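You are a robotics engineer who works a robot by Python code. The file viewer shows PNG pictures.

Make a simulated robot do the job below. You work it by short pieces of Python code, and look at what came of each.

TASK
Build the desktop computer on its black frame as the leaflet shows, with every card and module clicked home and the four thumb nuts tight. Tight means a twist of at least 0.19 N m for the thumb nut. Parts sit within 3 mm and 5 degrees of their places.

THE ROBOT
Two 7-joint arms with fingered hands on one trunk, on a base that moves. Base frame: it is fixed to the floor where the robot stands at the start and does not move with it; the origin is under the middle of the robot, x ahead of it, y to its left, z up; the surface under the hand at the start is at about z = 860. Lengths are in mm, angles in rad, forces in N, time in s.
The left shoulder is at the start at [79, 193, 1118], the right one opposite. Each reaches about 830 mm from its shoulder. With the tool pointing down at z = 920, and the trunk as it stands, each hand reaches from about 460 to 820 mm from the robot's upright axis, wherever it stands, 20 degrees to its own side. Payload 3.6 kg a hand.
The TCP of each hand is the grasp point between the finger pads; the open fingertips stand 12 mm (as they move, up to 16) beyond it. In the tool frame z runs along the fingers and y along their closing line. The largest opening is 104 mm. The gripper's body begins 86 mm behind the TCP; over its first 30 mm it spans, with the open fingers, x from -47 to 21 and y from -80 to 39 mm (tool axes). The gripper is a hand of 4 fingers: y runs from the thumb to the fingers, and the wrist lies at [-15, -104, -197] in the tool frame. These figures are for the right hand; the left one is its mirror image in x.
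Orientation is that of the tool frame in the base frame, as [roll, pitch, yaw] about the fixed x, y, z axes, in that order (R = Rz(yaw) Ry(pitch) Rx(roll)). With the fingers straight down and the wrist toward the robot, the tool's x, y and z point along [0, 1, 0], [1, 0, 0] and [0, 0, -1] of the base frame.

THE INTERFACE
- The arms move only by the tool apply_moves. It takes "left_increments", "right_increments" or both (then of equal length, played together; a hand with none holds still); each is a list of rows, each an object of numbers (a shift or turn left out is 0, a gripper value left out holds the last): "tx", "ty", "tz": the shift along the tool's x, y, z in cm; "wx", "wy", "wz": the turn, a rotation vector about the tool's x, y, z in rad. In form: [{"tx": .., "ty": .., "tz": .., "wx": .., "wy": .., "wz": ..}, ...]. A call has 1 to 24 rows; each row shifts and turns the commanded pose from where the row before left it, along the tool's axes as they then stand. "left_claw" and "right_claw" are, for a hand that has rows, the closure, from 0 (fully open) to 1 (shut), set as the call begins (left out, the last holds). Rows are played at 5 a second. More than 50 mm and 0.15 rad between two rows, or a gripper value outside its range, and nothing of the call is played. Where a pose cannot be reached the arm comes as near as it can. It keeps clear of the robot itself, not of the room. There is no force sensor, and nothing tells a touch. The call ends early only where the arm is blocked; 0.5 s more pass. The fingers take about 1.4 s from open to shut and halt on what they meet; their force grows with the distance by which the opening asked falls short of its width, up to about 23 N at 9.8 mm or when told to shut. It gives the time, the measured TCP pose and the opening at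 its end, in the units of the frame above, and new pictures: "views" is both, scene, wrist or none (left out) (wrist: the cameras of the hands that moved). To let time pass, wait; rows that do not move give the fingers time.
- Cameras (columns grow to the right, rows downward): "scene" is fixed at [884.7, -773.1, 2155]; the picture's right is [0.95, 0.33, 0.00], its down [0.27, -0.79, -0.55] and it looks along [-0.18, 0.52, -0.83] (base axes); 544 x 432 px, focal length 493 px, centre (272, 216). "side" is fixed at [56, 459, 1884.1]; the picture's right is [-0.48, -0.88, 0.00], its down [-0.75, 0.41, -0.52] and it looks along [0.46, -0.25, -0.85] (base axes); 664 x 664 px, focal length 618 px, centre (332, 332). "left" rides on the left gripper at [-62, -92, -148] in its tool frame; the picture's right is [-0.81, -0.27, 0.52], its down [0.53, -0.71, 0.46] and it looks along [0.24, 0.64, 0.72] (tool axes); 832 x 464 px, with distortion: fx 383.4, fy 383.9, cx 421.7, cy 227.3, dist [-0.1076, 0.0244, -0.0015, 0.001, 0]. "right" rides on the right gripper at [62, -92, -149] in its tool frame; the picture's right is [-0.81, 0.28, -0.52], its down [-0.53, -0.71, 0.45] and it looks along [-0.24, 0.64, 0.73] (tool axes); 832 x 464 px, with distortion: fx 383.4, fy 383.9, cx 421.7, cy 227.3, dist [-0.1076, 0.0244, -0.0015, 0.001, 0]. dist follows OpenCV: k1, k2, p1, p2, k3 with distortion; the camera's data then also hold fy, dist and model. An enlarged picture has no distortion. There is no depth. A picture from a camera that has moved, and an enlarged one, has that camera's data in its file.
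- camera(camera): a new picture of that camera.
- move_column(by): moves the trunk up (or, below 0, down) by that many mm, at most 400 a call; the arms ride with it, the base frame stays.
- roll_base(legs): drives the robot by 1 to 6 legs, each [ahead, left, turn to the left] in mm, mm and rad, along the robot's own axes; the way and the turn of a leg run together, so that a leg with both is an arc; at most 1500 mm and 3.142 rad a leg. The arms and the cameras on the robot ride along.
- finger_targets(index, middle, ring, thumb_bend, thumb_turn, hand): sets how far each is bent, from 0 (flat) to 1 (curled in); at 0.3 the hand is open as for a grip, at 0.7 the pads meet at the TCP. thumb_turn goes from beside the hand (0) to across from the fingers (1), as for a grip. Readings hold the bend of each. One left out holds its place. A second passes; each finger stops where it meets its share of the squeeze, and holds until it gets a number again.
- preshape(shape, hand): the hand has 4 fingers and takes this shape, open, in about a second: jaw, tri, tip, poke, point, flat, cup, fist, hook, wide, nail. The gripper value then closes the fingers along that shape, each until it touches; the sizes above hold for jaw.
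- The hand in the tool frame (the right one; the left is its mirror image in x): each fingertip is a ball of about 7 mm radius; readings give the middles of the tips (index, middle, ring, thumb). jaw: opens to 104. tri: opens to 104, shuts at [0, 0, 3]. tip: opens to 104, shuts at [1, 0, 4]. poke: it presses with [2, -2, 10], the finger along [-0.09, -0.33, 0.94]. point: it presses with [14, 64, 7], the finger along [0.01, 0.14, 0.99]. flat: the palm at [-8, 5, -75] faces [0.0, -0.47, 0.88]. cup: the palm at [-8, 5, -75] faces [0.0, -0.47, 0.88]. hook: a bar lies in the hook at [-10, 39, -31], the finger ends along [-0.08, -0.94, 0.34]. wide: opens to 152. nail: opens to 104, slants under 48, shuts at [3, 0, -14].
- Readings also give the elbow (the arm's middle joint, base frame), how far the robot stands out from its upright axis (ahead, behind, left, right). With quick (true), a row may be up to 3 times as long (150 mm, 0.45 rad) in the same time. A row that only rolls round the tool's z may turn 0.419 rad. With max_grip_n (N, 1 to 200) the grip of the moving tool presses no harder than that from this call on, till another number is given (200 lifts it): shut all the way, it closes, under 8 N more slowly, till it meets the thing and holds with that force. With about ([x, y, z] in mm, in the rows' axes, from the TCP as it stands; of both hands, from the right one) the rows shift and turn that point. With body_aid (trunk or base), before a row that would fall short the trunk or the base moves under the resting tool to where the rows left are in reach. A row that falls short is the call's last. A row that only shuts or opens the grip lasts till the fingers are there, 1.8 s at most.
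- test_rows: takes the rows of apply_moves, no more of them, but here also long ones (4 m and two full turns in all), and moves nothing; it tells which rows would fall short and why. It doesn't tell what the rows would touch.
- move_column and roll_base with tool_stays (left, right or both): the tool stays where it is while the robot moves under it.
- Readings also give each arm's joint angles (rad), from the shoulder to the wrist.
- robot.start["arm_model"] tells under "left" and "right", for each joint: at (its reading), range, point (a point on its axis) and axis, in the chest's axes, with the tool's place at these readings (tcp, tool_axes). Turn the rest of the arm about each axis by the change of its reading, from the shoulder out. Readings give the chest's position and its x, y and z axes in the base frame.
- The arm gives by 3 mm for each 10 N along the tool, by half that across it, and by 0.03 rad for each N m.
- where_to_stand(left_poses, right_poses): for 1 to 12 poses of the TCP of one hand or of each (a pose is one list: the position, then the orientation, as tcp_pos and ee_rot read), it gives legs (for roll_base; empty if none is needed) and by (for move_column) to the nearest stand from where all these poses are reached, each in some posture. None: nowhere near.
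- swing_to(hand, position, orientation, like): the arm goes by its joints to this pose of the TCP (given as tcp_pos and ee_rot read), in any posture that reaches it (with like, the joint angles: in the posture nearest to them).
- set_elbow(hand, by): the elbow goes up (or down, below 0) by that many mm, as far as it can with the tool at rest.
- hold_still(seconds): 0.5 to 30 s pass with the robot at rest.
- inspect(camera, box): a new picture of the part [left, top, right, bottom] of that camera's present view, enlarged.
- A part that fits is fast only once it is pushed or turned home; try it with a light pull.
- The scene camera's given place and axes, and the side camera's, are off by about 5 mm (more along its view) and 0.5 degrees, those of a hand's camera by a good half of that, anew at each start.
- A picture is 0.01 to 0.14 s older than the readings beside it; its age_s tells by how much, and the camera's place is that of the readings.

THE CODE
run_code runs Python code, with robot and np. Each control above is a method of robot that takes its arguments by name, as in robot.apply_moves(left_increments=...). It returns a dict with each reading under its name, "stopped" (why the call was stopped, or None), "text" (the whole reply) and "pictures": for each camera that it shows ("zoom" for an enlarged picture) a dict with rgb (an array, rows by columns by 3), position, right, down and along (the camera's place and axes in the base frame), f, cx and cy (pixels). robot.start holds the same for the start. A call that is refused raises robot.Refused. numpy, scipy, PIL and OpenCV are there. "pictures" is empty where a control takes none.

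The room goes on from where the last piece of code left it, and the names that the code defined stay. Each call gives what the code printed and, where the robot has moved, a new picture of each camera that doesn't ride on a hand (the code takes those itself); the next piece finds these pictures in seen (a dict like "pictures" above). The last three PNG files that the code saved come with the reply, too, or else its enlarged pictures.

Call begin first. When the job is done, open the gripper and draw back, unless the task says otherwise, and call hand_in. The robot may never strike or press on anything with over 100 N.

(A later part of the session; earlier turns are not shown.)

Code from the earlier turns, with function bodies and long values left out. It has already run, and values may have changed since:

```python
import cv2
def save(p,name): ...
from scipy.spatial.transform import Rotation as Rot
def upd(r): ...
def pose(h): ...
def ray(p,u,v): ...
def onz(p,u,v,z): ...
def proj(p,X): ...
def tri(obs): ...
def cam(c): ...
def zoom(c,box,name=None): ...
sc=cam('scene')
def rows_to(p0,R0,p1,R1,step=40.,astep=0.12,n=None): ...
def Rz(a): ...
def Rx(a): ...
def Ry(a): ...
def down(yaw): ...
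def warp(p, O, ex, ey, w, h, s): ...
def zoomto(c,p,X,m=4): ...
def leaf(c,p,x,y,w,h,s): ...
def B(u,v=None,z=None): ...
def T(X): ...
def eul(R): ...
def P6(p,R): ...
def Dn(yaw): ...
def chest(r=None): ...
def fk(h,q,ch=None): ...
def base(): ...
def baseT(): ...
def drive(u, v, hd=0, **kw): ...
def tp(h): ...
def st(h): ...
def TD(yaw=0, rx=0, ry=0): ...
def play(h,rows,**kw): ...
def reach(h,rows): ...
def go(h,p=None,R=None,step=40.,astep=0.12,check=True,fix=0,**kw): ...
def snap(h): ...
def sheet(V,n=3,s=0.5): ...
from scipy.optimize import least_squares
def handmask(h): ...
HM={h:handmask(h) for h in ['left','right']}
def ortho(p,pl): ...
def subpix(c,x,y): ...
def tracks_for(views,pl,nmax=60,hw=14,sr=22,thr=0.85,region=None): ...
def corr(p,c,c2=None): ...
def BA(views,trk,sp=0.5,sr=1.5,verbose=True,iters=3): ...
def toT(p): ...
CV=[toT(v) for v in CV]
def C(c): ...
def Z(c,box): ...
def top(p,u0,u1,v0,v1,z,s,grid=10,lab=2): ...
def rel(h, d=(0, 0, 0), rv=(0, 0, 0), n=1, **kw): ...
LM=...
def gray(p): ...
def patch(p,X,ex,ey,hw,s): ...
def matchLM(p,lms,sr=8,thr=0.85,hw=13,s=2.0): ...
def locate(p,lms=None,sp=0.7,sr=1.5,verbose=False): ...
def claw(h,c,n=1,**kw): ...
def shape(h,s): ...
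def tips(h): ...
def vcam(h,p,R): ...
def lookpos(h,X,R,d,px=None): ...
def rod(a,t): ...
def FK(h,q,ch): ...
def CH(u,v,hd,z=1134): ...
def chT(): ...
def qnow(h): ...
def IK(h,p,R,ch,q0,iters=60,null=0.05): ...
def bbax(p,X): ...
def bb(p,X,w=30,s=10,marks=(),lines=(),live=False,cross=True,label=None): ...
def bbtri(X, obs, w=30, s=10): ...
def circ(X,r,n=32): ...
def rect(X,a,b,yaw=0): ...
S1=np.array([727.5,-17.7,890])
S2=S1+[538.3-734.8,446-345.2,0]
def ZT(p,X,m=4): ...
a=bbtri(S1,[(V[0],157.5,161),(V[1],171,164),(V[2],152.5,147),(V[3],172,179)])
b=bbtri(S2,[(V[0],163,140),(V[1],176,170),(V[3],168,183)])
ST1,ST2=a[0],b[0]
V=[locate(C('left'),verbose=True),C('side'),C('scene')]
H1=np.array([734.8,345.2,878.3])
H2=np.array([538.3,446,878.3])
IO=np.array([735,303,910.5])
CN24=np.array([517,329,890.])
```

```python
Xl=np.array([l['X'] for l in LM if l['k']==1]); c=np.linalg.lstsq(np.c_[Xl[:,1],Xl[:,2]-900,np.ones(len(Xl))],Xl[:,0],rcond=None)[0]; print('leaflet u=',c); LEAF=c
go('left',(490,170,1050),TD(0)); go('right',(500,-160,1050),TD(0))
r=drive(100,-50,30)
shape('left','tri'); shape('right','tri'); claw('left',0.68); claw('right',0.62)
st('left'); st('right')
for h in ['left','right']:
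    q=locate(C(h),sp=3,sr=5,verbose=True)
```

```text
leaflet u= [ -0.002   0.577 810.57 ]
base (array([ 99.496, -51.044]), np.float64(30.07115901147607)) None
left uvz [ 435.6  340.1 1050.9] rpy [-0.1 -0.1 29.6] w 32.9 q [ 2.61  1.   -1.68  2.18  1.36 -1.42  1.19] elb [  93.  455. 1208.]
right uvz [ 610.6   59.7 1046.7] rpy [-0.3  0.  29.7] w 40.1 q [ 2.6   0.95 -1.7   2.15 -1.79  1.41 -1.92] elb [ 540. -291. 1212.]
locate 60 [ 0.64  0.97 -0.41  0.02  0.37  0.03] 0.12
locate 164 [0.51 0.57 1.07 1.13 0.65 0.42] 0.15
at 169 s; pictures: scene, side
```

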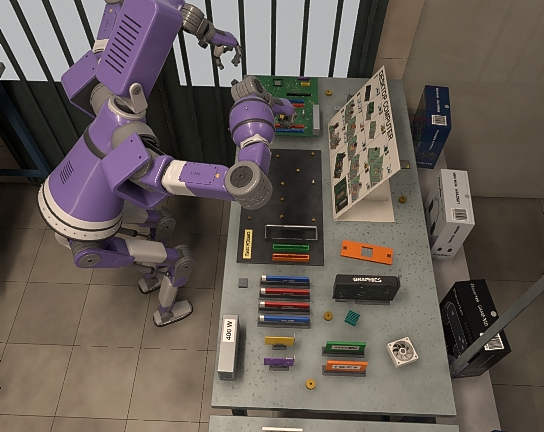

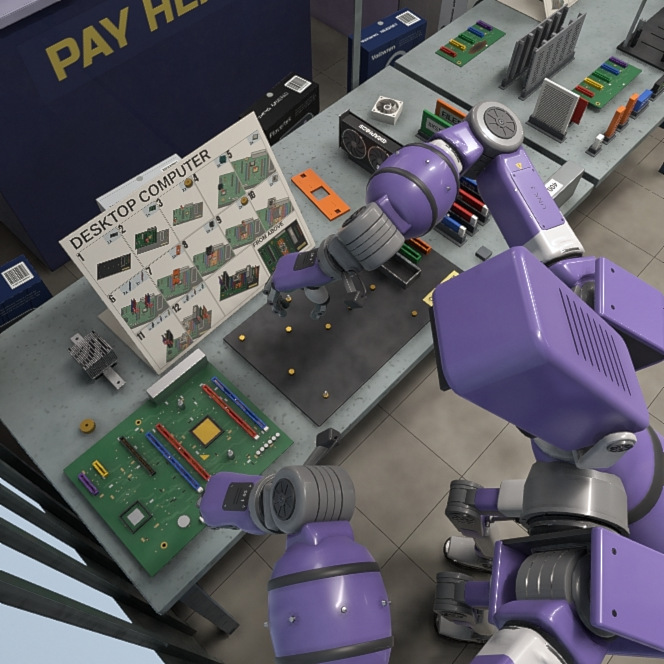

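```python
YB=-0.8
go('left',(522.5,360,930),TD(YB)); st('left')
go('right',(720,284,980),TD(YB)); go('right',(744.5,284,945),TD(YB)); st('right')
rows={}
for h,dz in (('left',-39),('right',-44)):
    p,R=tp(h); a=p+[0,0,dz]; b=a+[0,0,35]; c=b+[-5,-365,0]; d=c-[0,0,35]
    rows[h+'_increments']=rows_to(p,R,a,R,n=1)+rows_to(a,R,b,R,n=1)+rows_to(b,R,c,R,n=10)+rows_to(c,R,d,R,n=1)
print(robot.test_rows(**rows)['text'])
save(sheet([C('left'),C('right')],2,0.75),'a.png')
```

```text
left uvz [522.6 360.5 931.6] rpy [-0.1  0.  -1.1] w 32.9 q [ 2.28  0.91 -1.76  1.83  1.37 -0.9   0.48] elb [ 142.  457. 1148.]
right uvz [745.8 284.  947.5] rpy [ 0.3 -0.  -0.6] w 40.0 q [ 2.23 -0.04 -1.8   0.66 -1.94  1.32 -1.83] elb [ 511.    8. 1150.]
every row is in reach
left fingertips at the last pose, as now bent (base frame): [[521.0, 154.0, 887.0], [515.0, 170.0, 887.0], [482.0, 177.0, 946.0], [473.0, 148.0, 888.0]]
right fingertips at the last pose, as now bent (base frame): [[751.0, 168.0, 902.0], [757.0, 151.0, 902.0], [729.0, 125.0, 961.0], [701.0, 143.0, 903.0]]
at 174 s; pictures: scene, side, a.png
```

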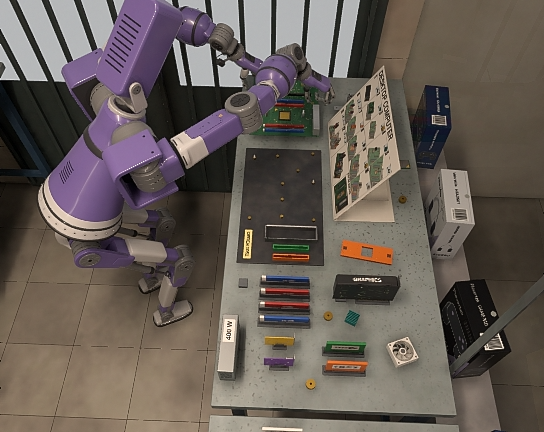

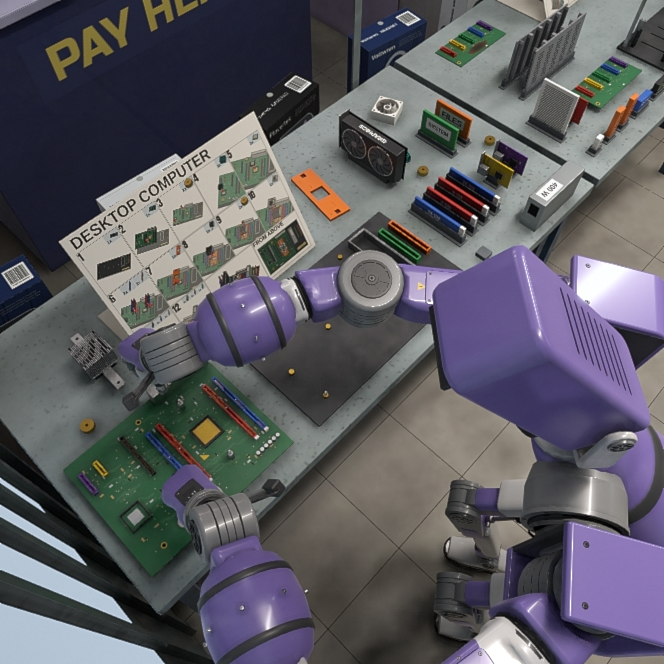

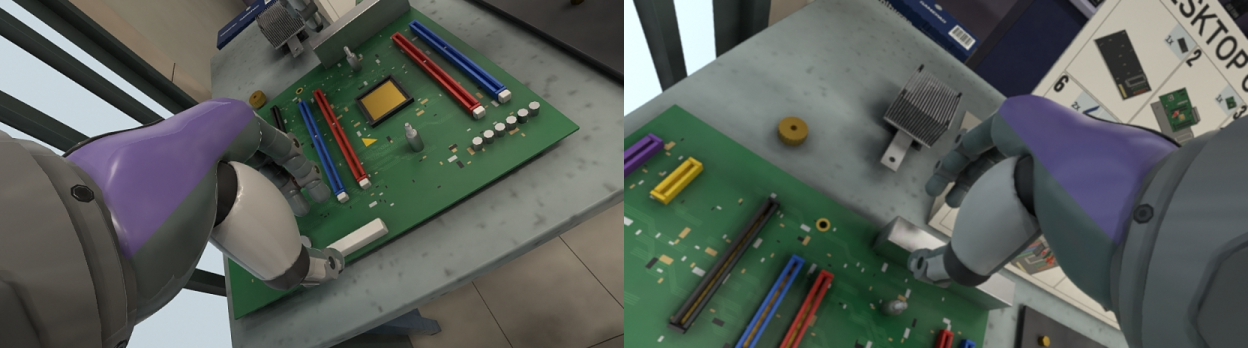

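```python
def both(dl,dr=None,n=1,rv=(0,0,0),**kw):
    dr=dl if dr is None else dr; a={}
    for h,d in (('left',dl),('right',dr)):
        p,R=tp(h); a[h+'_increments']=rows_to(p,R,p+np.array(d,float),Rot.from_rotvec(rv).as_matrix()@R,n=n)
    r=upd(robot.apply_moves(**a,**kw))
    if r['stopped']: print('STOPPED',r['stopped'])
    return r
def wt(h):
    p,R=tp(h); return (p+tips(h)@R.T).round(1)
go('left',(522.5,360,900),TD(YB),step=15); go('right',(744.5,284,915),TD(YB),step=15)
go('left',(522.5,360,890.5),TD(YB),step=5); go('right',(744.5,284,901),TD(YB),step=7)
st('left'); st('right'); print(wt('left'),wt('right'))
r=both((0,0,0),left_claw=1,right_claw=1)
st('left'); st('right'); print(wt('left'),wt('right'))
V=[locate(C('left'),verbose=True),locate(C('right'),verbose=True),C('side'),C('scene')]
save(sheet([bb(v,X,70,4,live=True) for X in (tp('left')[0],tp('right')[0]) for v in V],4,1),'a.png')
```

```text
left uvz [524.4 358.2 891.1] rpy [ 0.1  0.2 -0.4] w 33.4 q [ 2.18  0.89 -1.78  1.81  1.26 -0.82  0.53] elb [ 145.  455. 1134.]
right uvz [744.4 283.7 901.7] rpy [-0.1 -0.  -1. ] w 40.0 q [ 2.1  -0.04 -1.69  0.65 -2.11  1.3  -1.8 ] elb [ 510.   15. 1122.]
[[547.6 348.8 887.6]
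 [549.2 366.8 886.5]
 [517.9 382.9 946.1]
 [500.6 358.2 888.8]] [[771.9 292.  898.1]
 [772.  274.1 897.5]
 [736.5 259.  956.1]
 [716.5 283.8 899.6]]
left uvz [525.8 358.8 891.1] rpy [ 0.1  0.2 -0.4] w 4.7 q [ 2.18  0.89 -1.78  1.81  1.26 -0.83  0.53] elb [ 147.  458. 1138.]
right uvz [744.7 283.4 901.3] rpy [-0.1 -0.  -1. ] w 18.5 q [ 2.1  -0.04 -1.69  0.65 -2.11  1.3  -1.8 ] elb [ 512.   12. 1122.]
[[531.4 350.1 885.8]
 [532.6 367.6 887.6]
 [519.3 383.5 946.1]
 [510.5 359.  887.7]] [[759.4 292.1 897. ]
 [760.4 274.4 897.7]
 [737.4 258.5 959.6]
 [729.4 284.9 899.3]]
locate 27 [-1.41 -0.79 -0.18  1.11  0.15  1.38] 0.15
locate 18 [ 0.35  0.02  0.57 -0.12  0.16 -1.06] 0.17
at 179 s; pictures: scene, side, a.png
```

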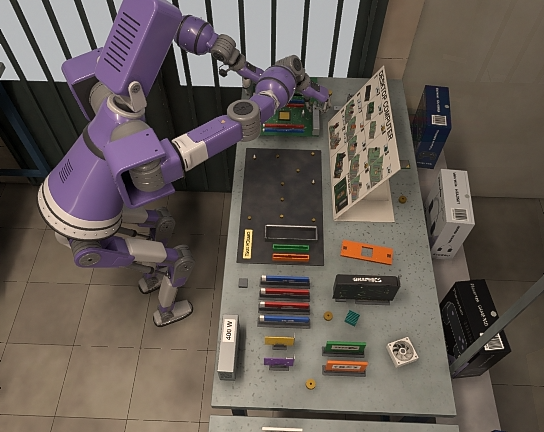

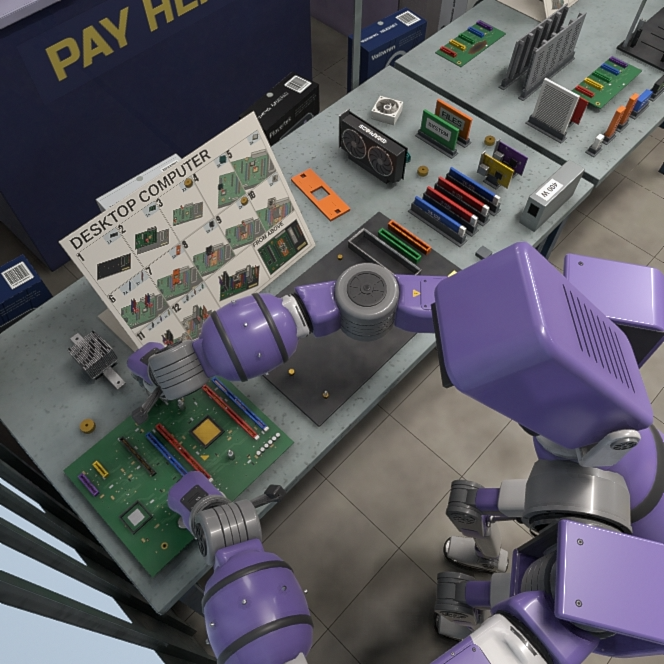

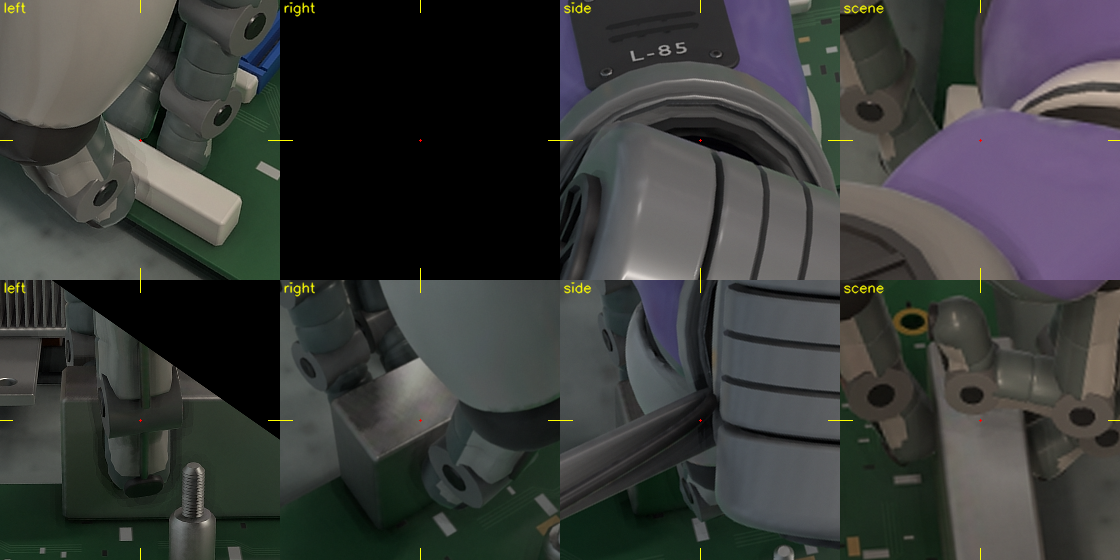

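```python
u0,u1,v0,v1=510,760,180,490
blocks=[(728,760,178,312),(690,730,262,290),(558,586,262,292),(555,712,192,232),(555,712,318,360),(636,740,376,396),(690,737,433,482),(678,737,460,482),(584,630,426,474),(608,662,248,300),(510,560,386,414),(510,534,324,392),(530,548,188,250)]
LB=[]
for ref,extra in [(CV[21],[(500,682,170,222),(500,520,170,300)]),(CV[2],[(500,660,448,500),(500,590,408,500)])]:
    g=cv2.cvtColor(top(ref,u0,u1,v0,v1,878.3,2,grid=0),cv2.COLOR_RGB2GRAY); m=np.zeros(g.shape,np.uint8); m[22:-22,22:-22]=1
    for a,b,c,d in blocks+extra: m[max(0,int((u1-b-4)*2)):int((u1-a+4)*2),max(0,int((v1-d-4)*2)):int((v1-c+4)*2)]=0
    for l in LB: cv2.circle(m,(int((v1-l['X'][1])*2),int((u1-l['X'][0])*2)),14,0,-1)
    pts=cv2.goodFeaturesToTrack(cv2.GaussianBlur(g,(0,0),1.5),150,0.02,14,mask=m,blockSize=9)
    for x_,y_ in pts[:,0]: LB.append(dict(X=np.array([u1-(y_+.5)/2,v1-(x_+.5)/2,878.3]),ex=np.array([0,-1.,0]),ey=np.array([-1.,0,0]),views=[ref],k=0))
for H in (H1,H2): LB.append(dict(X=H.copy(),ex=np.array([0,-1.,0]),ey=np.array([-1.,0,0]),views=[CV[21]],k=0))
print(len(LB))
LM=[l for l in LM if l['k']!=0]
BC=np.array([635,335,878.3])
def bT(b,X): return (np.array(X)-BC)@Rot.from_rotvec(b[3:]*1e-3).as_matrix().T+BC+b[:3]
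def inB(p,b):
    Ri=Rot.from_rotvec(b[3:]*1e-3).as_matrix().T; q=dict(p); q['position']=Ri@(p['position']-BC-b[:3])+BC
    for k in ['right','down','along']: q[k]=Ri@p[k]
    return q
def boardpose(views,b0,sr=12,prior=(5,5,5,30,30,30)):
    b=np.array(b0,float)
    for rep in range(2):
        M=[]
        for p in views:
            m=matchLM(inB(p,b),LB,sr=sr if rep==0 else 5,thr=0.8,hw=10)
            if len(m)>=3: M.append((p,np.array([a for a,_ in m]),np.array([c for _,c in m])))
        def res(b): return np.concatenate([(proj(p,bT(b,X))-U)*np.linalg.norm(bT(b,X)-p['position'],axis=1)[:,None]/p['f'] for p,X,U in M])
        w=np.ones(sum(len(m[1]) for m in M))
        for it in range(5):
            b=least_squares(lambda x:np.concatenate([(res(x)*w[:,None]/0.3).ravel(),(x-b0)/prior]),b).x
            e=np.linalg.norm(res(b),axis=1); w=1/np.sqrt(1+(e/0.4)**2)
    print('board',b.round(2),[(m[0]['cam'],len(m[1])) for m in M],'err',np.median(e).round(2),'H1',bT(b,H1).round(1),'H2',bT(b,H2).round(1))
    return b
def bviews(b):
    cs=bT(b,[[510,180,878],[760,180,878],[760,490,878],[510,490,878]])
    return [locate(C('left')),locate(C('right')),ZT(C('side'),cs),ZT(C('scene'),cs)]
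b=np.zeros(6); b=boardpose(bviews(b),b)
both((0,0,8),n=3); st('left'); st('right')
b=b+[0,0,7,0,0,0]; b=boardpose(bviews(b),b)
```

```text
99
board [-0.46  0.03 -0.89  1.14 -5.    2.13] [('left', 49), ('right', 23), ('side', 82), ('scene', 22)] err 0.27 H1 [734.3 345.4 877.9] H2 [537.6 445.8 877.1]
left uvz [522.3 358.1 896.1] rpy [ 0.   0.5 -0.5] w 3.9 q [ 2.19  0.89 -1.78  1.82  1.27 -0.84  0.53] elb [ 146.  457. 1138.]
right uvz [744.7 284.1 909.2] rpy [-0.1 -0.  -1. ] w 15.9 q [ 2.11 -0.04 -1.68  0.65 -2.11  1.31 -1.81] elb [ 513.   13. 1124.]
board [ -0.42   0.14   4.98  -6.31 -10.33   1.07] [('left', 38), ('right', 23), ('side', 83), ('scene', 25)] err 0.22 H1 [734.4 345.5 884.3] H2 [537.8 446.  881.6]
at 180 s; pictures: scene, side, 395_zoom.png, 400_zoom.png, 402_zoom.png
```

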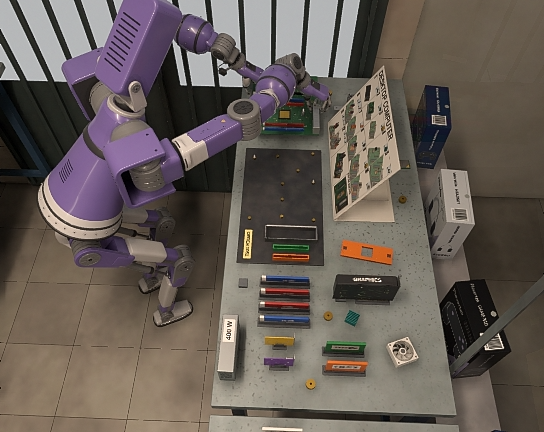

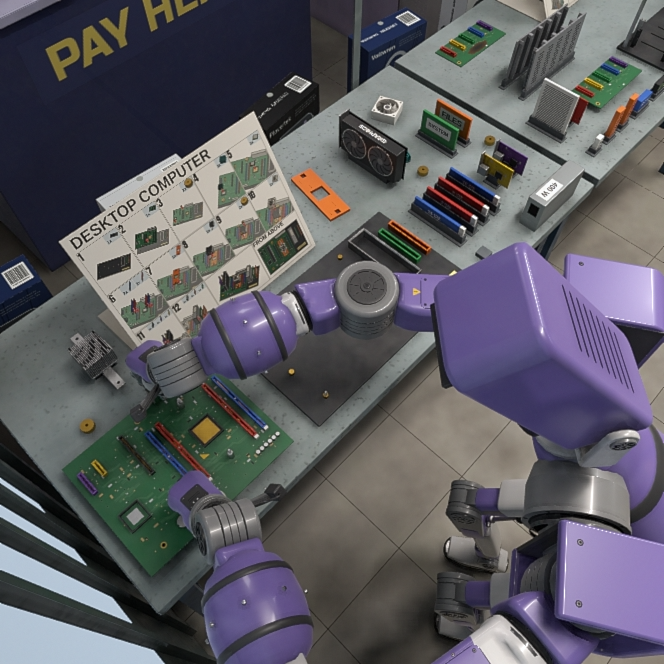

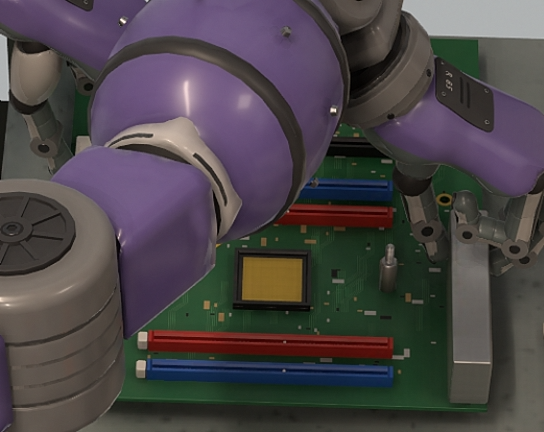

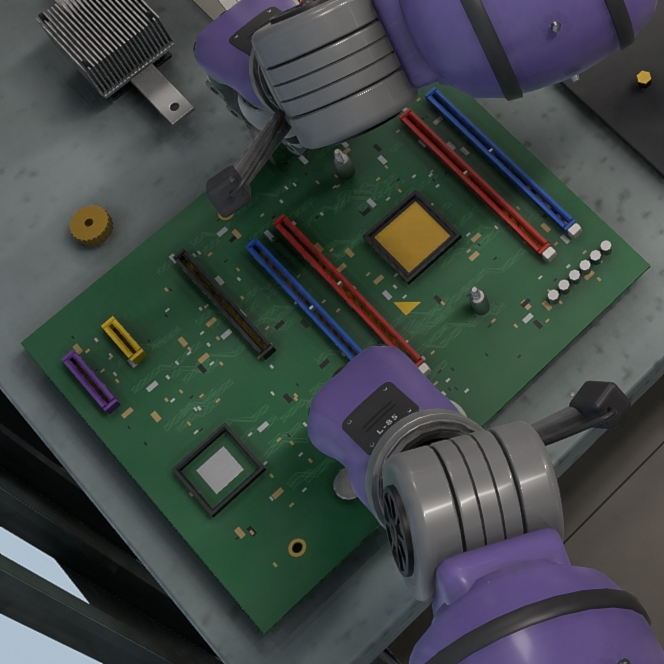

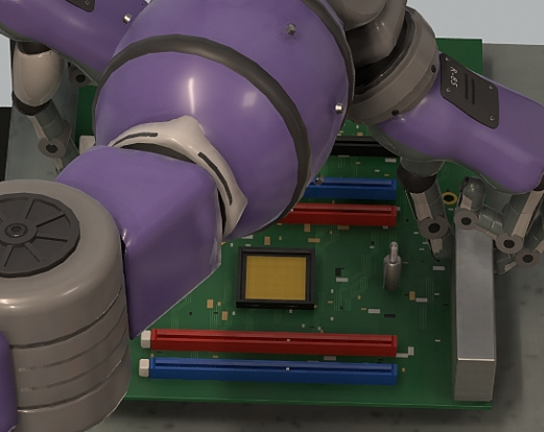

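```python
def nopic(): save(np.zeros((4,4,3),np.uint8),'n.png')
both((0,0,27),(0,0,25),n=5); st('left'); st('right')
b=b+[0,0,26,0,0,0]; b=boardpose(bviews(b),b)
upd(robot.hold_still(seconds=2)); b=boardpose(bviews(b),b); print(wt('left'),wt('right')); nopic()
```

```text
left uvz [521.7 357.4 924.8] rpy [ 0.   0.3 -0.5] w 3.9 q [ 2.23  0.9  -1.74  1.83  1.33 -0.9   0.51] elb [ 143.  458. 1150.]
right uvz [744.8 284.8 934.4] rpy [-0.1  0.1 -1. ] w 15.8 q [ 2.15 -0.04 -1.67  0.64 -2.08  1.34 -1.84] elb [ 508.   14. 1138.]
board [-1.34  0.85 32.7   2.97  8.27 11.96] [('left', 49), ('right', 21), ('side', 82), ('scene', 21)] err 0.12 H1 [733.3 347.2 910.2] H2 [535.6 445.7 912.1]
board [ -1.02   0.12  31.68 -10.14   8.75  14.49] [('left', 47), ('right', 22), ('side', 81), ('scene', 22)] err 0.25 H1 [733.6 346.8 909. ] H2 [535.7 444.7 909.7]
[[528.  346.9 920.6]
 [526.9 365.8 920.4]
 [517.9 383.7 989.5]
 [508.8 357.3 922.1]] [[758.9 294.8 930.2]
 [759.7 274.7 930.9]
 [740.8 259.2 999.7]
 [729.1 285.4 931.4]]
at 183 s; pictures: scene, side
```

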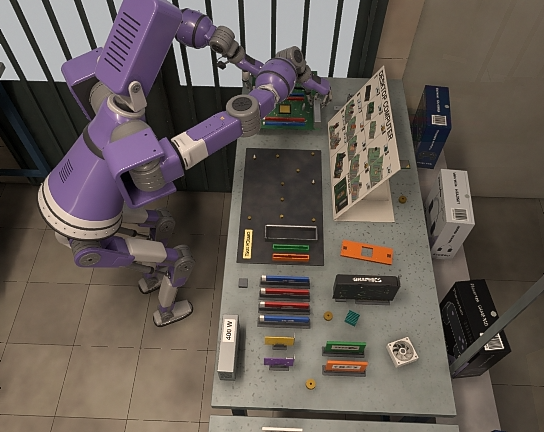

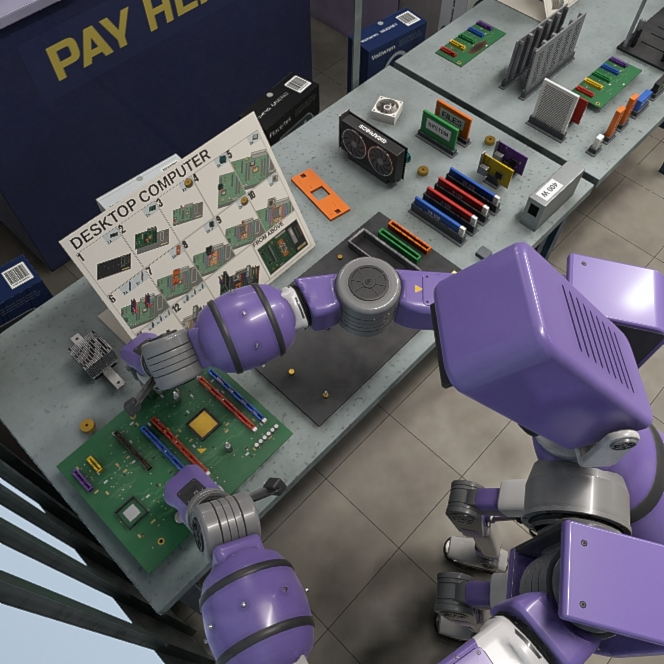

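```python
both((-3,-180,0),n=14); st('left'); st('right')
b=b+[-3,-180,0,0,0,0]; b=boardpose(bviews(b),b,sr=16)
if abs(b[3])<50:
    d=np.array([-5.35,-364.7,0])-[b[0],b[1],0]
    both(d,n=14); st('left'); st('right')
    b[:2]+=d[:2]; b=boardpose(bviews(b),b,sr=16)
save(sheet([C('left'),C('right')],2,0.75),'a.png')
```

```text
left uvz [519.2 178.2 924.4] rpy [ 0.   0.1 -0.4] w 3.8 q [ 2.22  0.57 -1.73  2.1   1.02 -1.13  1.16] elb [ 237.  413. 1161.]
right uvz [743.4 103.3 934.2] rpy [-0.2  0.1 -0.8] w 14.7 q [ 2.2   0.65 -1.7   1.59 -2.14  1.45 -1.61] elb [ 577. -189. 1152.]
board [  -3.31 -180.65   32.18   -4.76    6.48    8.72] [('left', 47), ('right', 22), ('side', 81), ('scene', 15)] err 0.11 H1 [731.4 165.4 909.8] H2 [534.  264.5 910.6]
left uvz [516.9  -7.6 924.6] rpy [ 0.   0.3 -0.5] w 3.1 q [ 2.21  0.02 -1.67  2.    0.97 -1.39  1.55] elb [ 351.  291. 1154.]
right uvz [739.1 -80.9 937.6] rpy [-0.   0.1 -0.6] w 14.0 q [ 2.2   1.23 -1.66  1.96 -2.17  1.38 -1.8 ] elb [ 517. -361. 1140.]
board [  -6.01 -365.49   32.99   -4.84   -4.02    9.59] [('left', 48), ('right', 22), ('side', 78), ('scene', 17)] err 0.13 H1 [728.7 -19.3 911.6] H2 [531.2  79.6 910.4]
at 190 s; pictures: scene, side, a.png
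```

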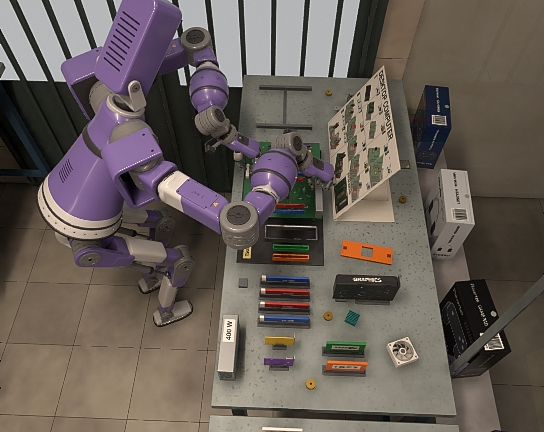

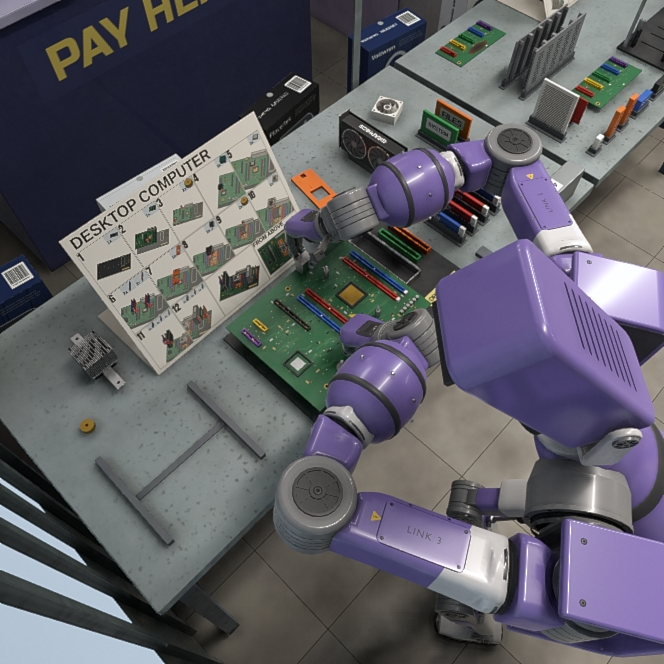

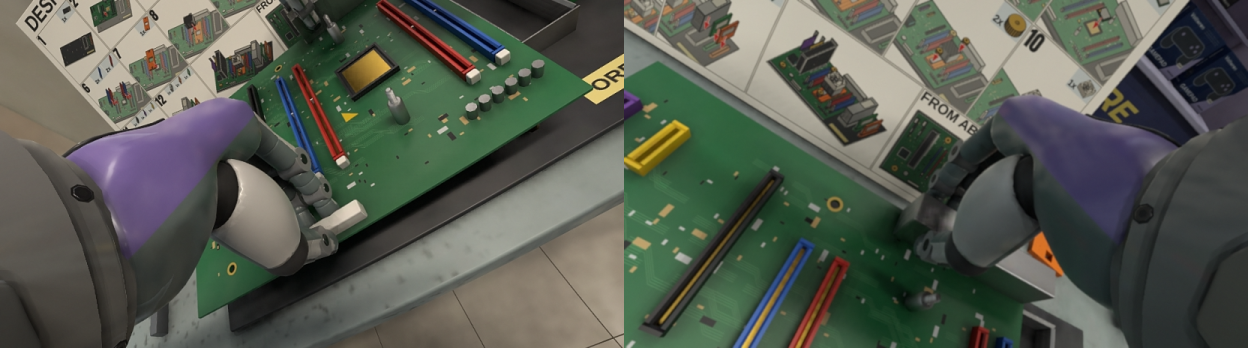

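```python
GL=np.array([522.5,359,887]); GR=np.array([745,284,898])
def bservo(b,dz,gain=1.0,n=2):
    bt=np.array([-5.35,-364.7,dz,0,0,0])
    both(gain*(bT(bt,GL)-bT(b,GL)),gain*(bT(bt,GR)-bT(b,GR)),n=n); upd(robot.hold_still(seconds=0.5))
    g=b+gain*(bt-b); b=boardpose(bviews(g),g)
    e1=bT(b,H1)-ST1; e2=bT(b,H2)-ST2; print('   e',e1.round(1),e2.round(1)); return b,max(np.linalg.norm(e1[:2]),np.linalg.norm(e2[:2]))
b,e=bservo(b,16,n=4)
for i in range(5):
    b,e=bservo(b,14,0.8)
    if e<0.8: break
V=bviews(b)
save(sheet([bb(v,bT(b,X),20,10,live=v['cam'] in HM,marks=[[*Sx[:2],bT(b,X)[2]]]) for X,Sx in ((H1,ST1),(H2,ST2)) for v in V],4,1),'a.png')
```

```text
board [  -5.06 -363.77   15.51    7.54    6.01    4.58] [('left', 49), ('right', 23), ('side', 80), ('scene', 15)] err 0.13 H1 [729.7 -18.1 893.3] H2 [532.7  81.8 895.2]
   e [0.3 1.3 6.4] [-0.2  0.5  8.1]
board [  -5.89 -363.53   14.45   10.2     0.13   -1.07] [('left', 48), ('right', 23), ('side', 77), ('scene', 15)] err 0.11 H1 [728.9 -18.4 892.8] H2 [532.5  82.6 893.9]
   e [-0.5  1.   6. ] [-0.4  1.3  6.7]
board [  -5.71 -364.02   14.12    6.94   -1.79    1.7 ] [('left', 48), ('right', 23), ('side', 79), ('scene', 14)] err 0.12 H1 [729.1 -18.6 892.7] H2 [532.4  81.8 893. ]
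   e [-0.3  0.8  5.8] [-0.5  0.5  5.9]
board [  -5.59 -364.29   13.82    6.42   -4.02    2.92] [('left', 48), ('right', 23), ('side', 79), ('scene', 14)] err 0.1 H1 [729.2 -18.8 892.6] H2 [532.4  81.4 892.4]
   e [-0.2  0.6  5.7] [-0.5  0.1  5.3]
at 195 s; pictures: scene, side, a.png
```

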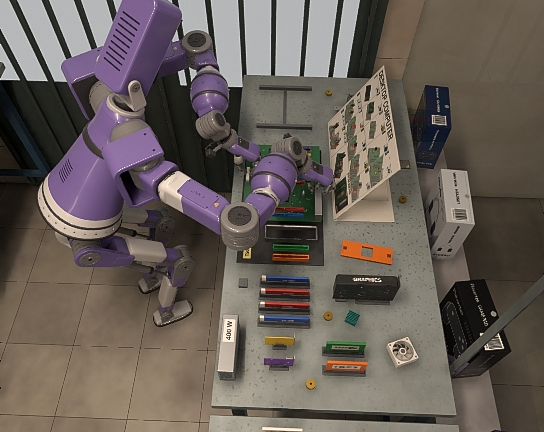

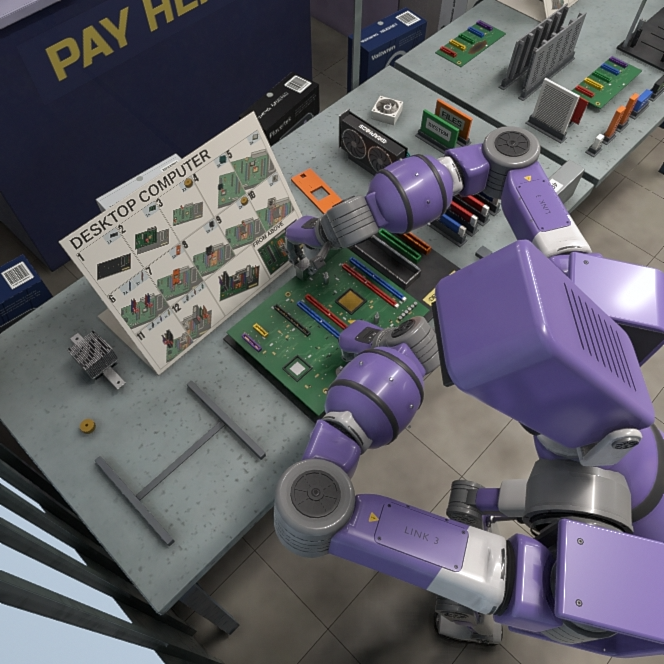

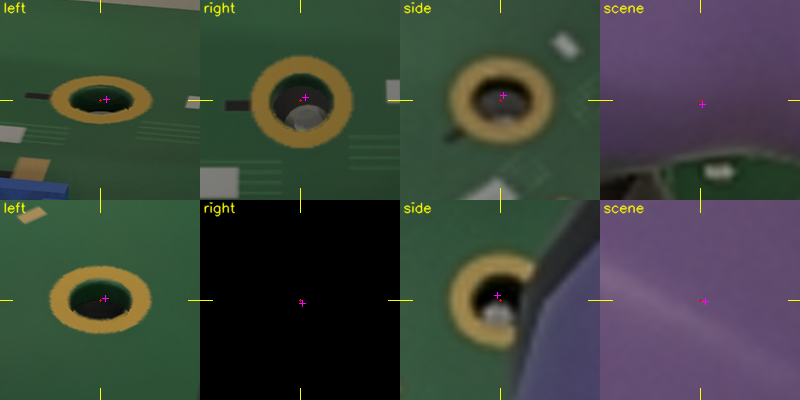

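```python
for dz in [10,6,3,0]:
    b,e=bservo(b,dz,1.0 if dz==10 else 0.9)
    if b[2]>dz+4: print('hung'); break
V=bviews(b); st('left'); st('right')
save(sheet([bb(v,bT(b,X),30,7,live=v['cam'] in HM) for X,Sx in ((H1,ST1),(H2,ST2)) for v in V[:3]],6,1),'a.png')
```

```text
board [  -5.93 -364.11    9.29   13.01   -0.73   -0.34] [('left', 49), ('right', 21), ('side', 75), ('scene', 15)] err 0.14 H1 [728.9 -18.9 887.8] H2 [532.4  81.9 889. ]
   e [-0.5  0.5  0.9] [-0.5  0.6  1.8]
board [  -4.58 -364.9     6.82   14.31  -12.55   -0.13] [('left', 44), ('right', 21), ('side', 76), ('scene', 14)] err 0.07 H1 [730.2 -19.7 886.5] H2 [533.7  81.1 885.5]
   e [ 0.8 -0.3 -0.3] [ 0.8 -0.2 -1.7]
board [  -5.33 -364.31    4.25   19.82    1.88   -0.57] [('left', 45), ('right', 21), ('side', 76), ('scene', 16)] err 0.1 H1 [729.5 -19.2 882.6] H2 [533.   81.7 884.9]
   e [ 0.1  0.2 -4.3] [ 0.1  0.4 -2.2]
board [  -5.11 -365.06    0.81    0.85   -1.24   -1.92] [('left', 44), ('right', 21), ('side', 77), ('scene', 15)] err 0.08 H1 [729.7 -20.1 879.2] H2 [533.4  81.1 879.1]
   e [ 0.3 -0.7 -7.6] [ 0.5 -0.2 -8.1]
left uvz [517.7  -6.9 891.9] rpy [-0.1  0.2 -0.4] w 2.6 q [ 2.14  0.01 -1.73  1.99  0.89 -1.37  1.57] elb [ 353.  290. 1138.]
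right uvz [740.1 -82.5 906.4] rpy [ 0.1  0.1 -0.9] w 13.4 q [ 2.13  1.23 -1.69  1.96 -2.23  1.32 -1.76] elb [ 521. -361. 1128.]
at 200 s; pictures: scene, side, a.png
```

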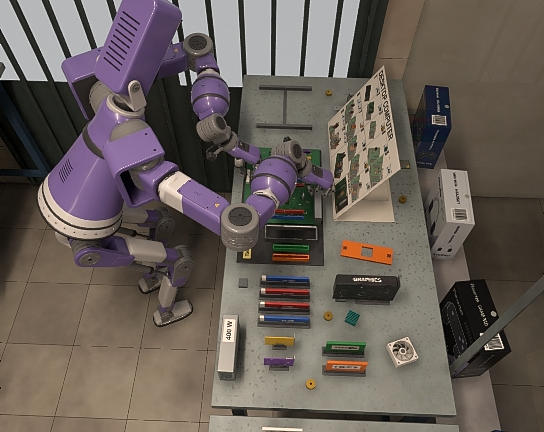

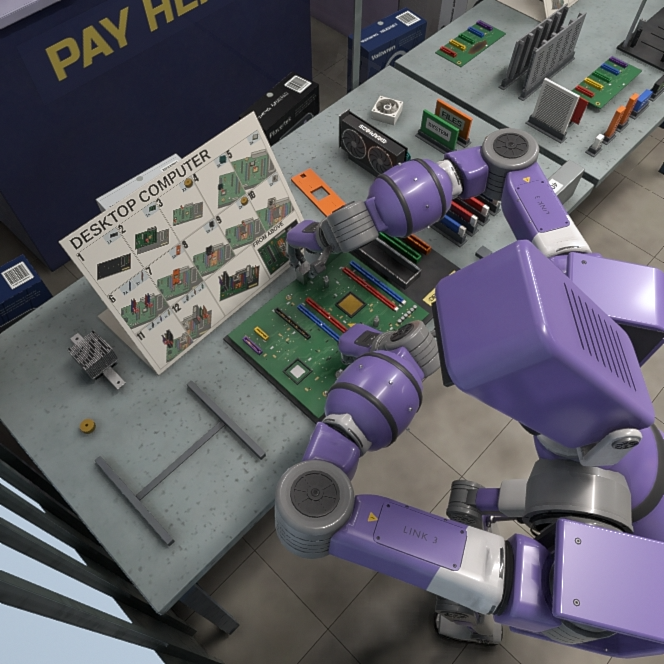

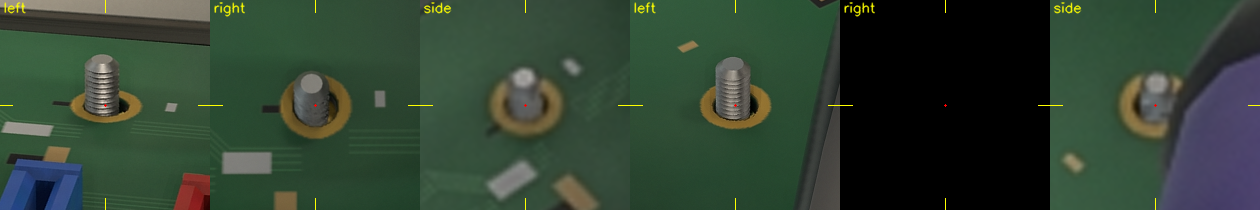

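```python
both((-0.3,0.3,-2),n=2); b=boardpose(bviews(b),b)
both((0,0,0),left_claw=0.72,right_claw=0.62)
both((0,0,25),n=3); both((0,0,0),(-30,0,40),n=2)
st('left'); st('right')
b=boardpose(bviews(b),b); nopic()
```

```text
board [  -5.36 -365.11    0.62    0.87    0.36   -2.11] [('left', 44), ('right', 21), ('side', 78), ('scene', 13)] err 0.09 H1 [729.5 -20.1 878.9] H2 [533.2  81.1 879.1]
left uvz [518.3  -4.9 913.9] rpy [-0.1  0.2 -0.5] w 30.0 q [ 2.2   0.02 -1.67  2.    0.96 -1.39  1.54] elb [ 351.  290. 1149.]
right uvz [711.  -82.2 969.2] rpy [-0.1  0.1 -0.9] w 40.4 q [ 2.26  1.26 -1.58  2.08 -2.11  1.51 -1.79] elb [ 515. -369. 1142.]
board [  -5.48 -365.11    0.64    0.41    0.29   -1.98] [('left', 44), ('right', 41), ('side', 71), ('scene', 20)] err 0.08 H1 [729.3 -20.1 878.9] H2 [533.   81.1 879. ]
at 205 s; pictures: scene, side
```

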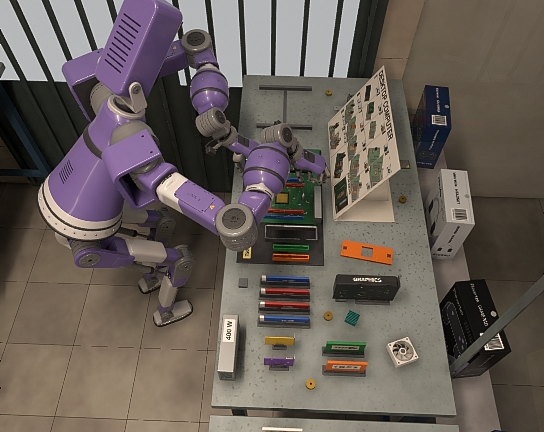

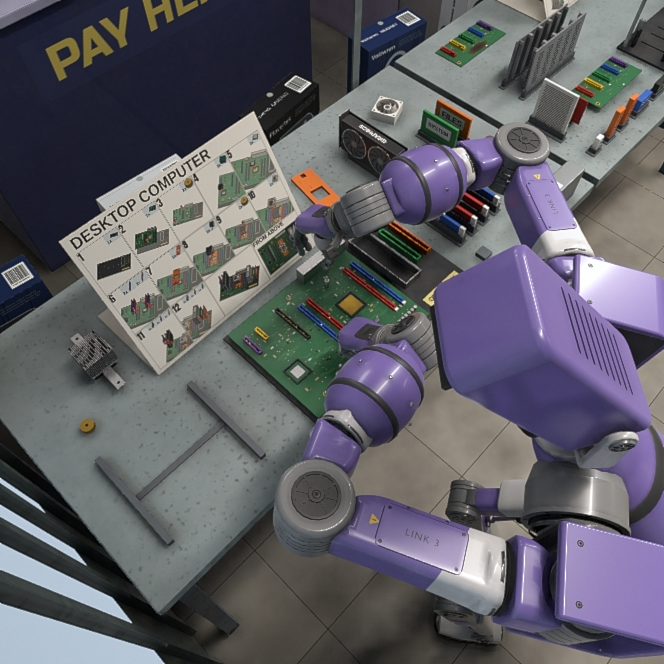

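```python
BF=b.copy()
go('left',(520,0,980),TD(0)); go('left',(560,260,1000),TD(30)); st('left')
go('right',(640,-150,1040),TD(10)); st('right')
NC=T(onz(sc,328,92,871)); NA=T(onz(sc,328,315,871)); NB=T(onz(sc,311,383,871)); ND=T(onz(sc,402,198,871)); print(NC,NA,NB,ND)
V=[locate(C('left'),verbose=True),C('side'),C('scene')]
save(sheet([bb(v,X,40,7,live=True) for v,X in [(V[0],NC),(V[1],NC),(V[2],NC),(V[2],ND),(V[1],NA),(V[2],NA),(V[1],NB),(V[2],NB)]],4,1),'a.png')
```

```text
left uvz [ 553.5  256.9 1004.1] rpy [ 0.3 -0.3 30.2] w 30.0 q [ 2.33  0.54 -1.57  1.9   1.14 -1.48  1.38] elb [ 241.  410. 1181.]
right uvz [ 639.7 -154.2 1040. ] rpy [ 0.2 -0.1  9.9] w 40.4 q [ 2.4   1.59 -1.4   2.3  -1.84  1.58 -2.12] elb [ 441. -439. 1135.]
[788.371 407.806 871.   ] [ 747.893 -480.756  871.   ] [ 696.093 -665.643  871.   ] [1003.323  -78.771  871.   ]
locate 53 [ 0.94  0.01 -0.41  0.29  1.9  -0.08] 0.15
at 209 s; pictures: scene, side, a.png
```

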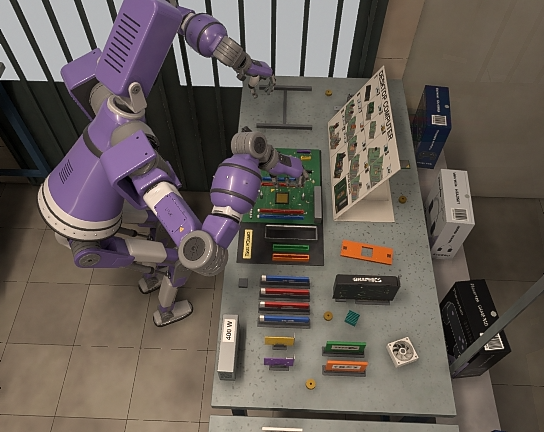

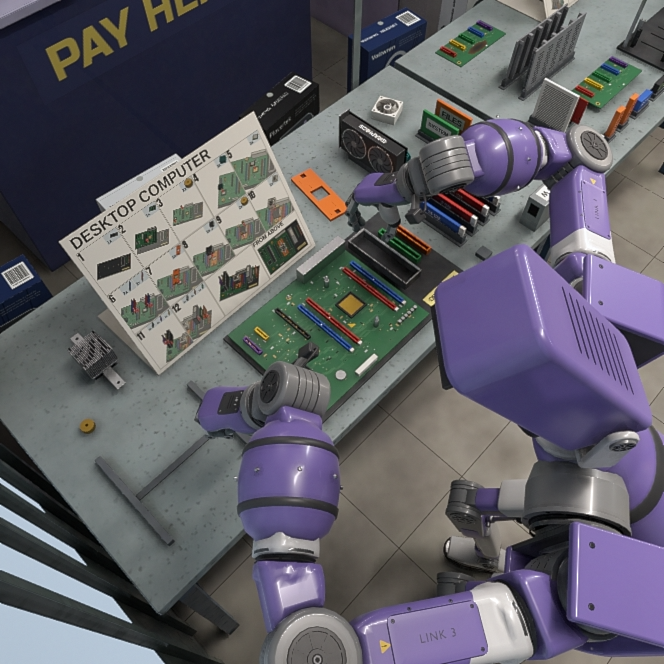

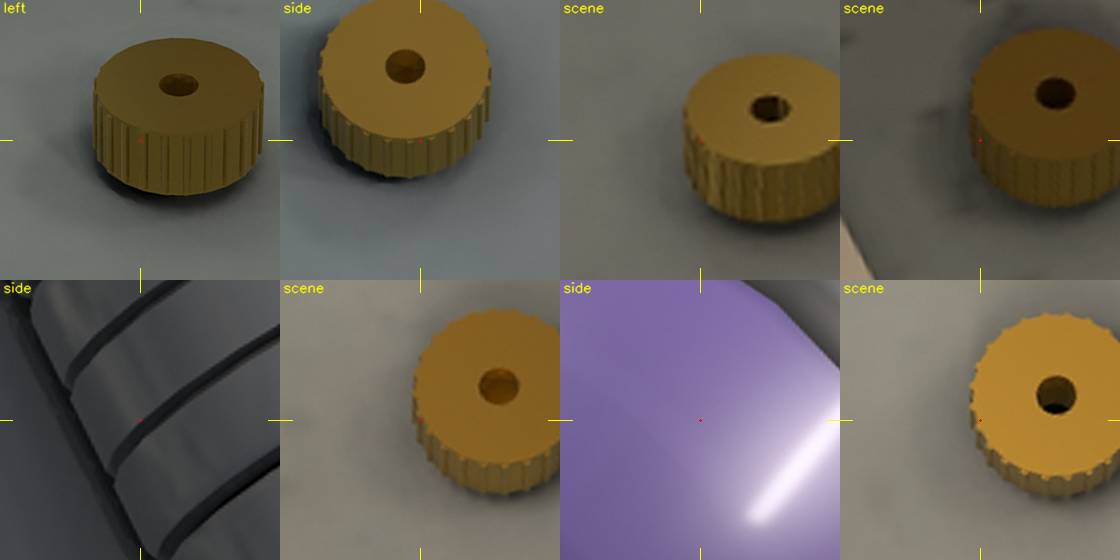

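```python
NC2,e=bbtri(NC,[(V[0],178.5,85),(V[1],125,66),(V[2],210,108)],40,7); print(NC2,e)
def bbz(X,p,a,c,z,w=30,s=10):
    X=np.array(X,float); ex,ey=bbax(p,X); Y=X+ex*(a/s-w/2)+ey*(c/s-w/2); d=Y-p['position']; return (p['position']+d*(z-p['position'][2])/d[2]).round(2)
NA=bbz(NA,V[2],219,106,NC2[2],40,7); NB=bbz(NB,V[2],216,115,NC2[2],40,7); ND=bbz(ND,V[2],216,93,NC2[2],40,7); NC=NC2; print(NA,NB,NC,ND)
def yawrange(h,P,ch,q0=None,y0=0,minm=0.06,R0=None):
    q,e,m,_=IK(h,np.array(P,float),TD(y0),ch,qnow(h) if q0 is None else q0,60)
    if e>2: return None
    out=[]
    for sg in (-1,1):
        qq=q.copy(); y=y0
        while abs(y-y0)<200:
            q2,e,m,_=IK(h,np.array(P,float),TD(y+sg*10),ch,qq,30)
            if e>2 or m<minm: break
            qq=q2; y+=sg*10
        out.append(y)
    return out
for bp in [(100,-50,30),(100,-50,0),(0,-50,0),(150,-100,0),(50,-150,0),(200,-100,0)]:
    ch=CH(*bp)
    print(bp,[(h,n,yawrange(h,[*P[:2],895],ch,y0=bp[2])) for h in ['left','right'] for n,P in (('S1',ST1),('S2',ST2))])
nopic()
```

```text
[798.75 409.7  874.26] [0.06, 0.05, 0.05]
[ 759.79 -479.93  874.26] [ 707.29 -665.7   874.26] [798.75 409.7  874.26] [1015.67  -77.55  874.26]
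(100, -50, 30) [('left', 'S1', None), ('left', 'S2', [-170, 100]), ('right', 'S1', [-120, 50]), ('right', 'S2', [-170, 80])]
(100, -50, 0) [('left', 'S1', [-110, 90]), ('left', 'S2', [0, 0]), ('right', 'S1', [-70, 40]), ('right', 'S2', [-50, 70])]
(0, -50, 0) [('left', 'S1', [-50, 40]), ('left', 'S2', [-180, 110]), ('right', 'S1', [-20, 20]), ('right', 'S2', [-50, 60])]
(150, -100, 0) [('left', 'S1', [-150, 120]), ('left', 'S2', None), ('right', 'S1', [-60, 50]), ('right', 'S2', [-10, 80])]
(50, -150, 0) [('left', 'S1', [-80, 80]), ('left', 'S2', [-200, 100]), ('right', 'S1', [-10, 30]), ('right', 'S2', [0, 70])]
(200, -100, 0) [('left', 'S1', [-180, 110]), ('left', 'S2', None), ('right', 'S1', [-80, 60]), ('right', 'S2', [0, 90])]
at 209 s; pictures: none, as the robot has not moved
```

```python
def park(h,z=1060,x=470,y=200):
    (u,v),hd=baseT(); s=1 if h=='left' else -1
    go(h,np.array([u,v,0])+Rz(hd)@[x,s*y,z],TD(hd))
park('left'); park('right')
drive(220,-30,0)
claw('left',0.62)
go('left',(720,330,960),TD(15)); go('left',(*NC[:2],910),TD(15)); st('left')
q=locate(C('left'),verbose=True); print(q['tcp'][0],wt('left'))
save(sheet([bb(v,NC,90,4,live=True) for v in [q,C('side'),C('scene')]],3,1),'a.png')
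```

```text
base (array([217.713, -31.204]), np.float64(-0.29560413045756206)) None
left uvz [800.7 412.3 908.7] rpy [-0.   0.2 14.8] w 39.1 q [ 2.1   1.3  -1.6   1.59  1.18 -0.99  0.68] elb [ 413.  455. 1121.]
[800.712 412.348 908.7  ] [[828.3 410.7 905. ]
 [824.2 428.2 905.5]
 [787.6 434.7 964.7]
 [775.2 406.  905.7]]
at 219 s; pictures: scene, side, a.png
```

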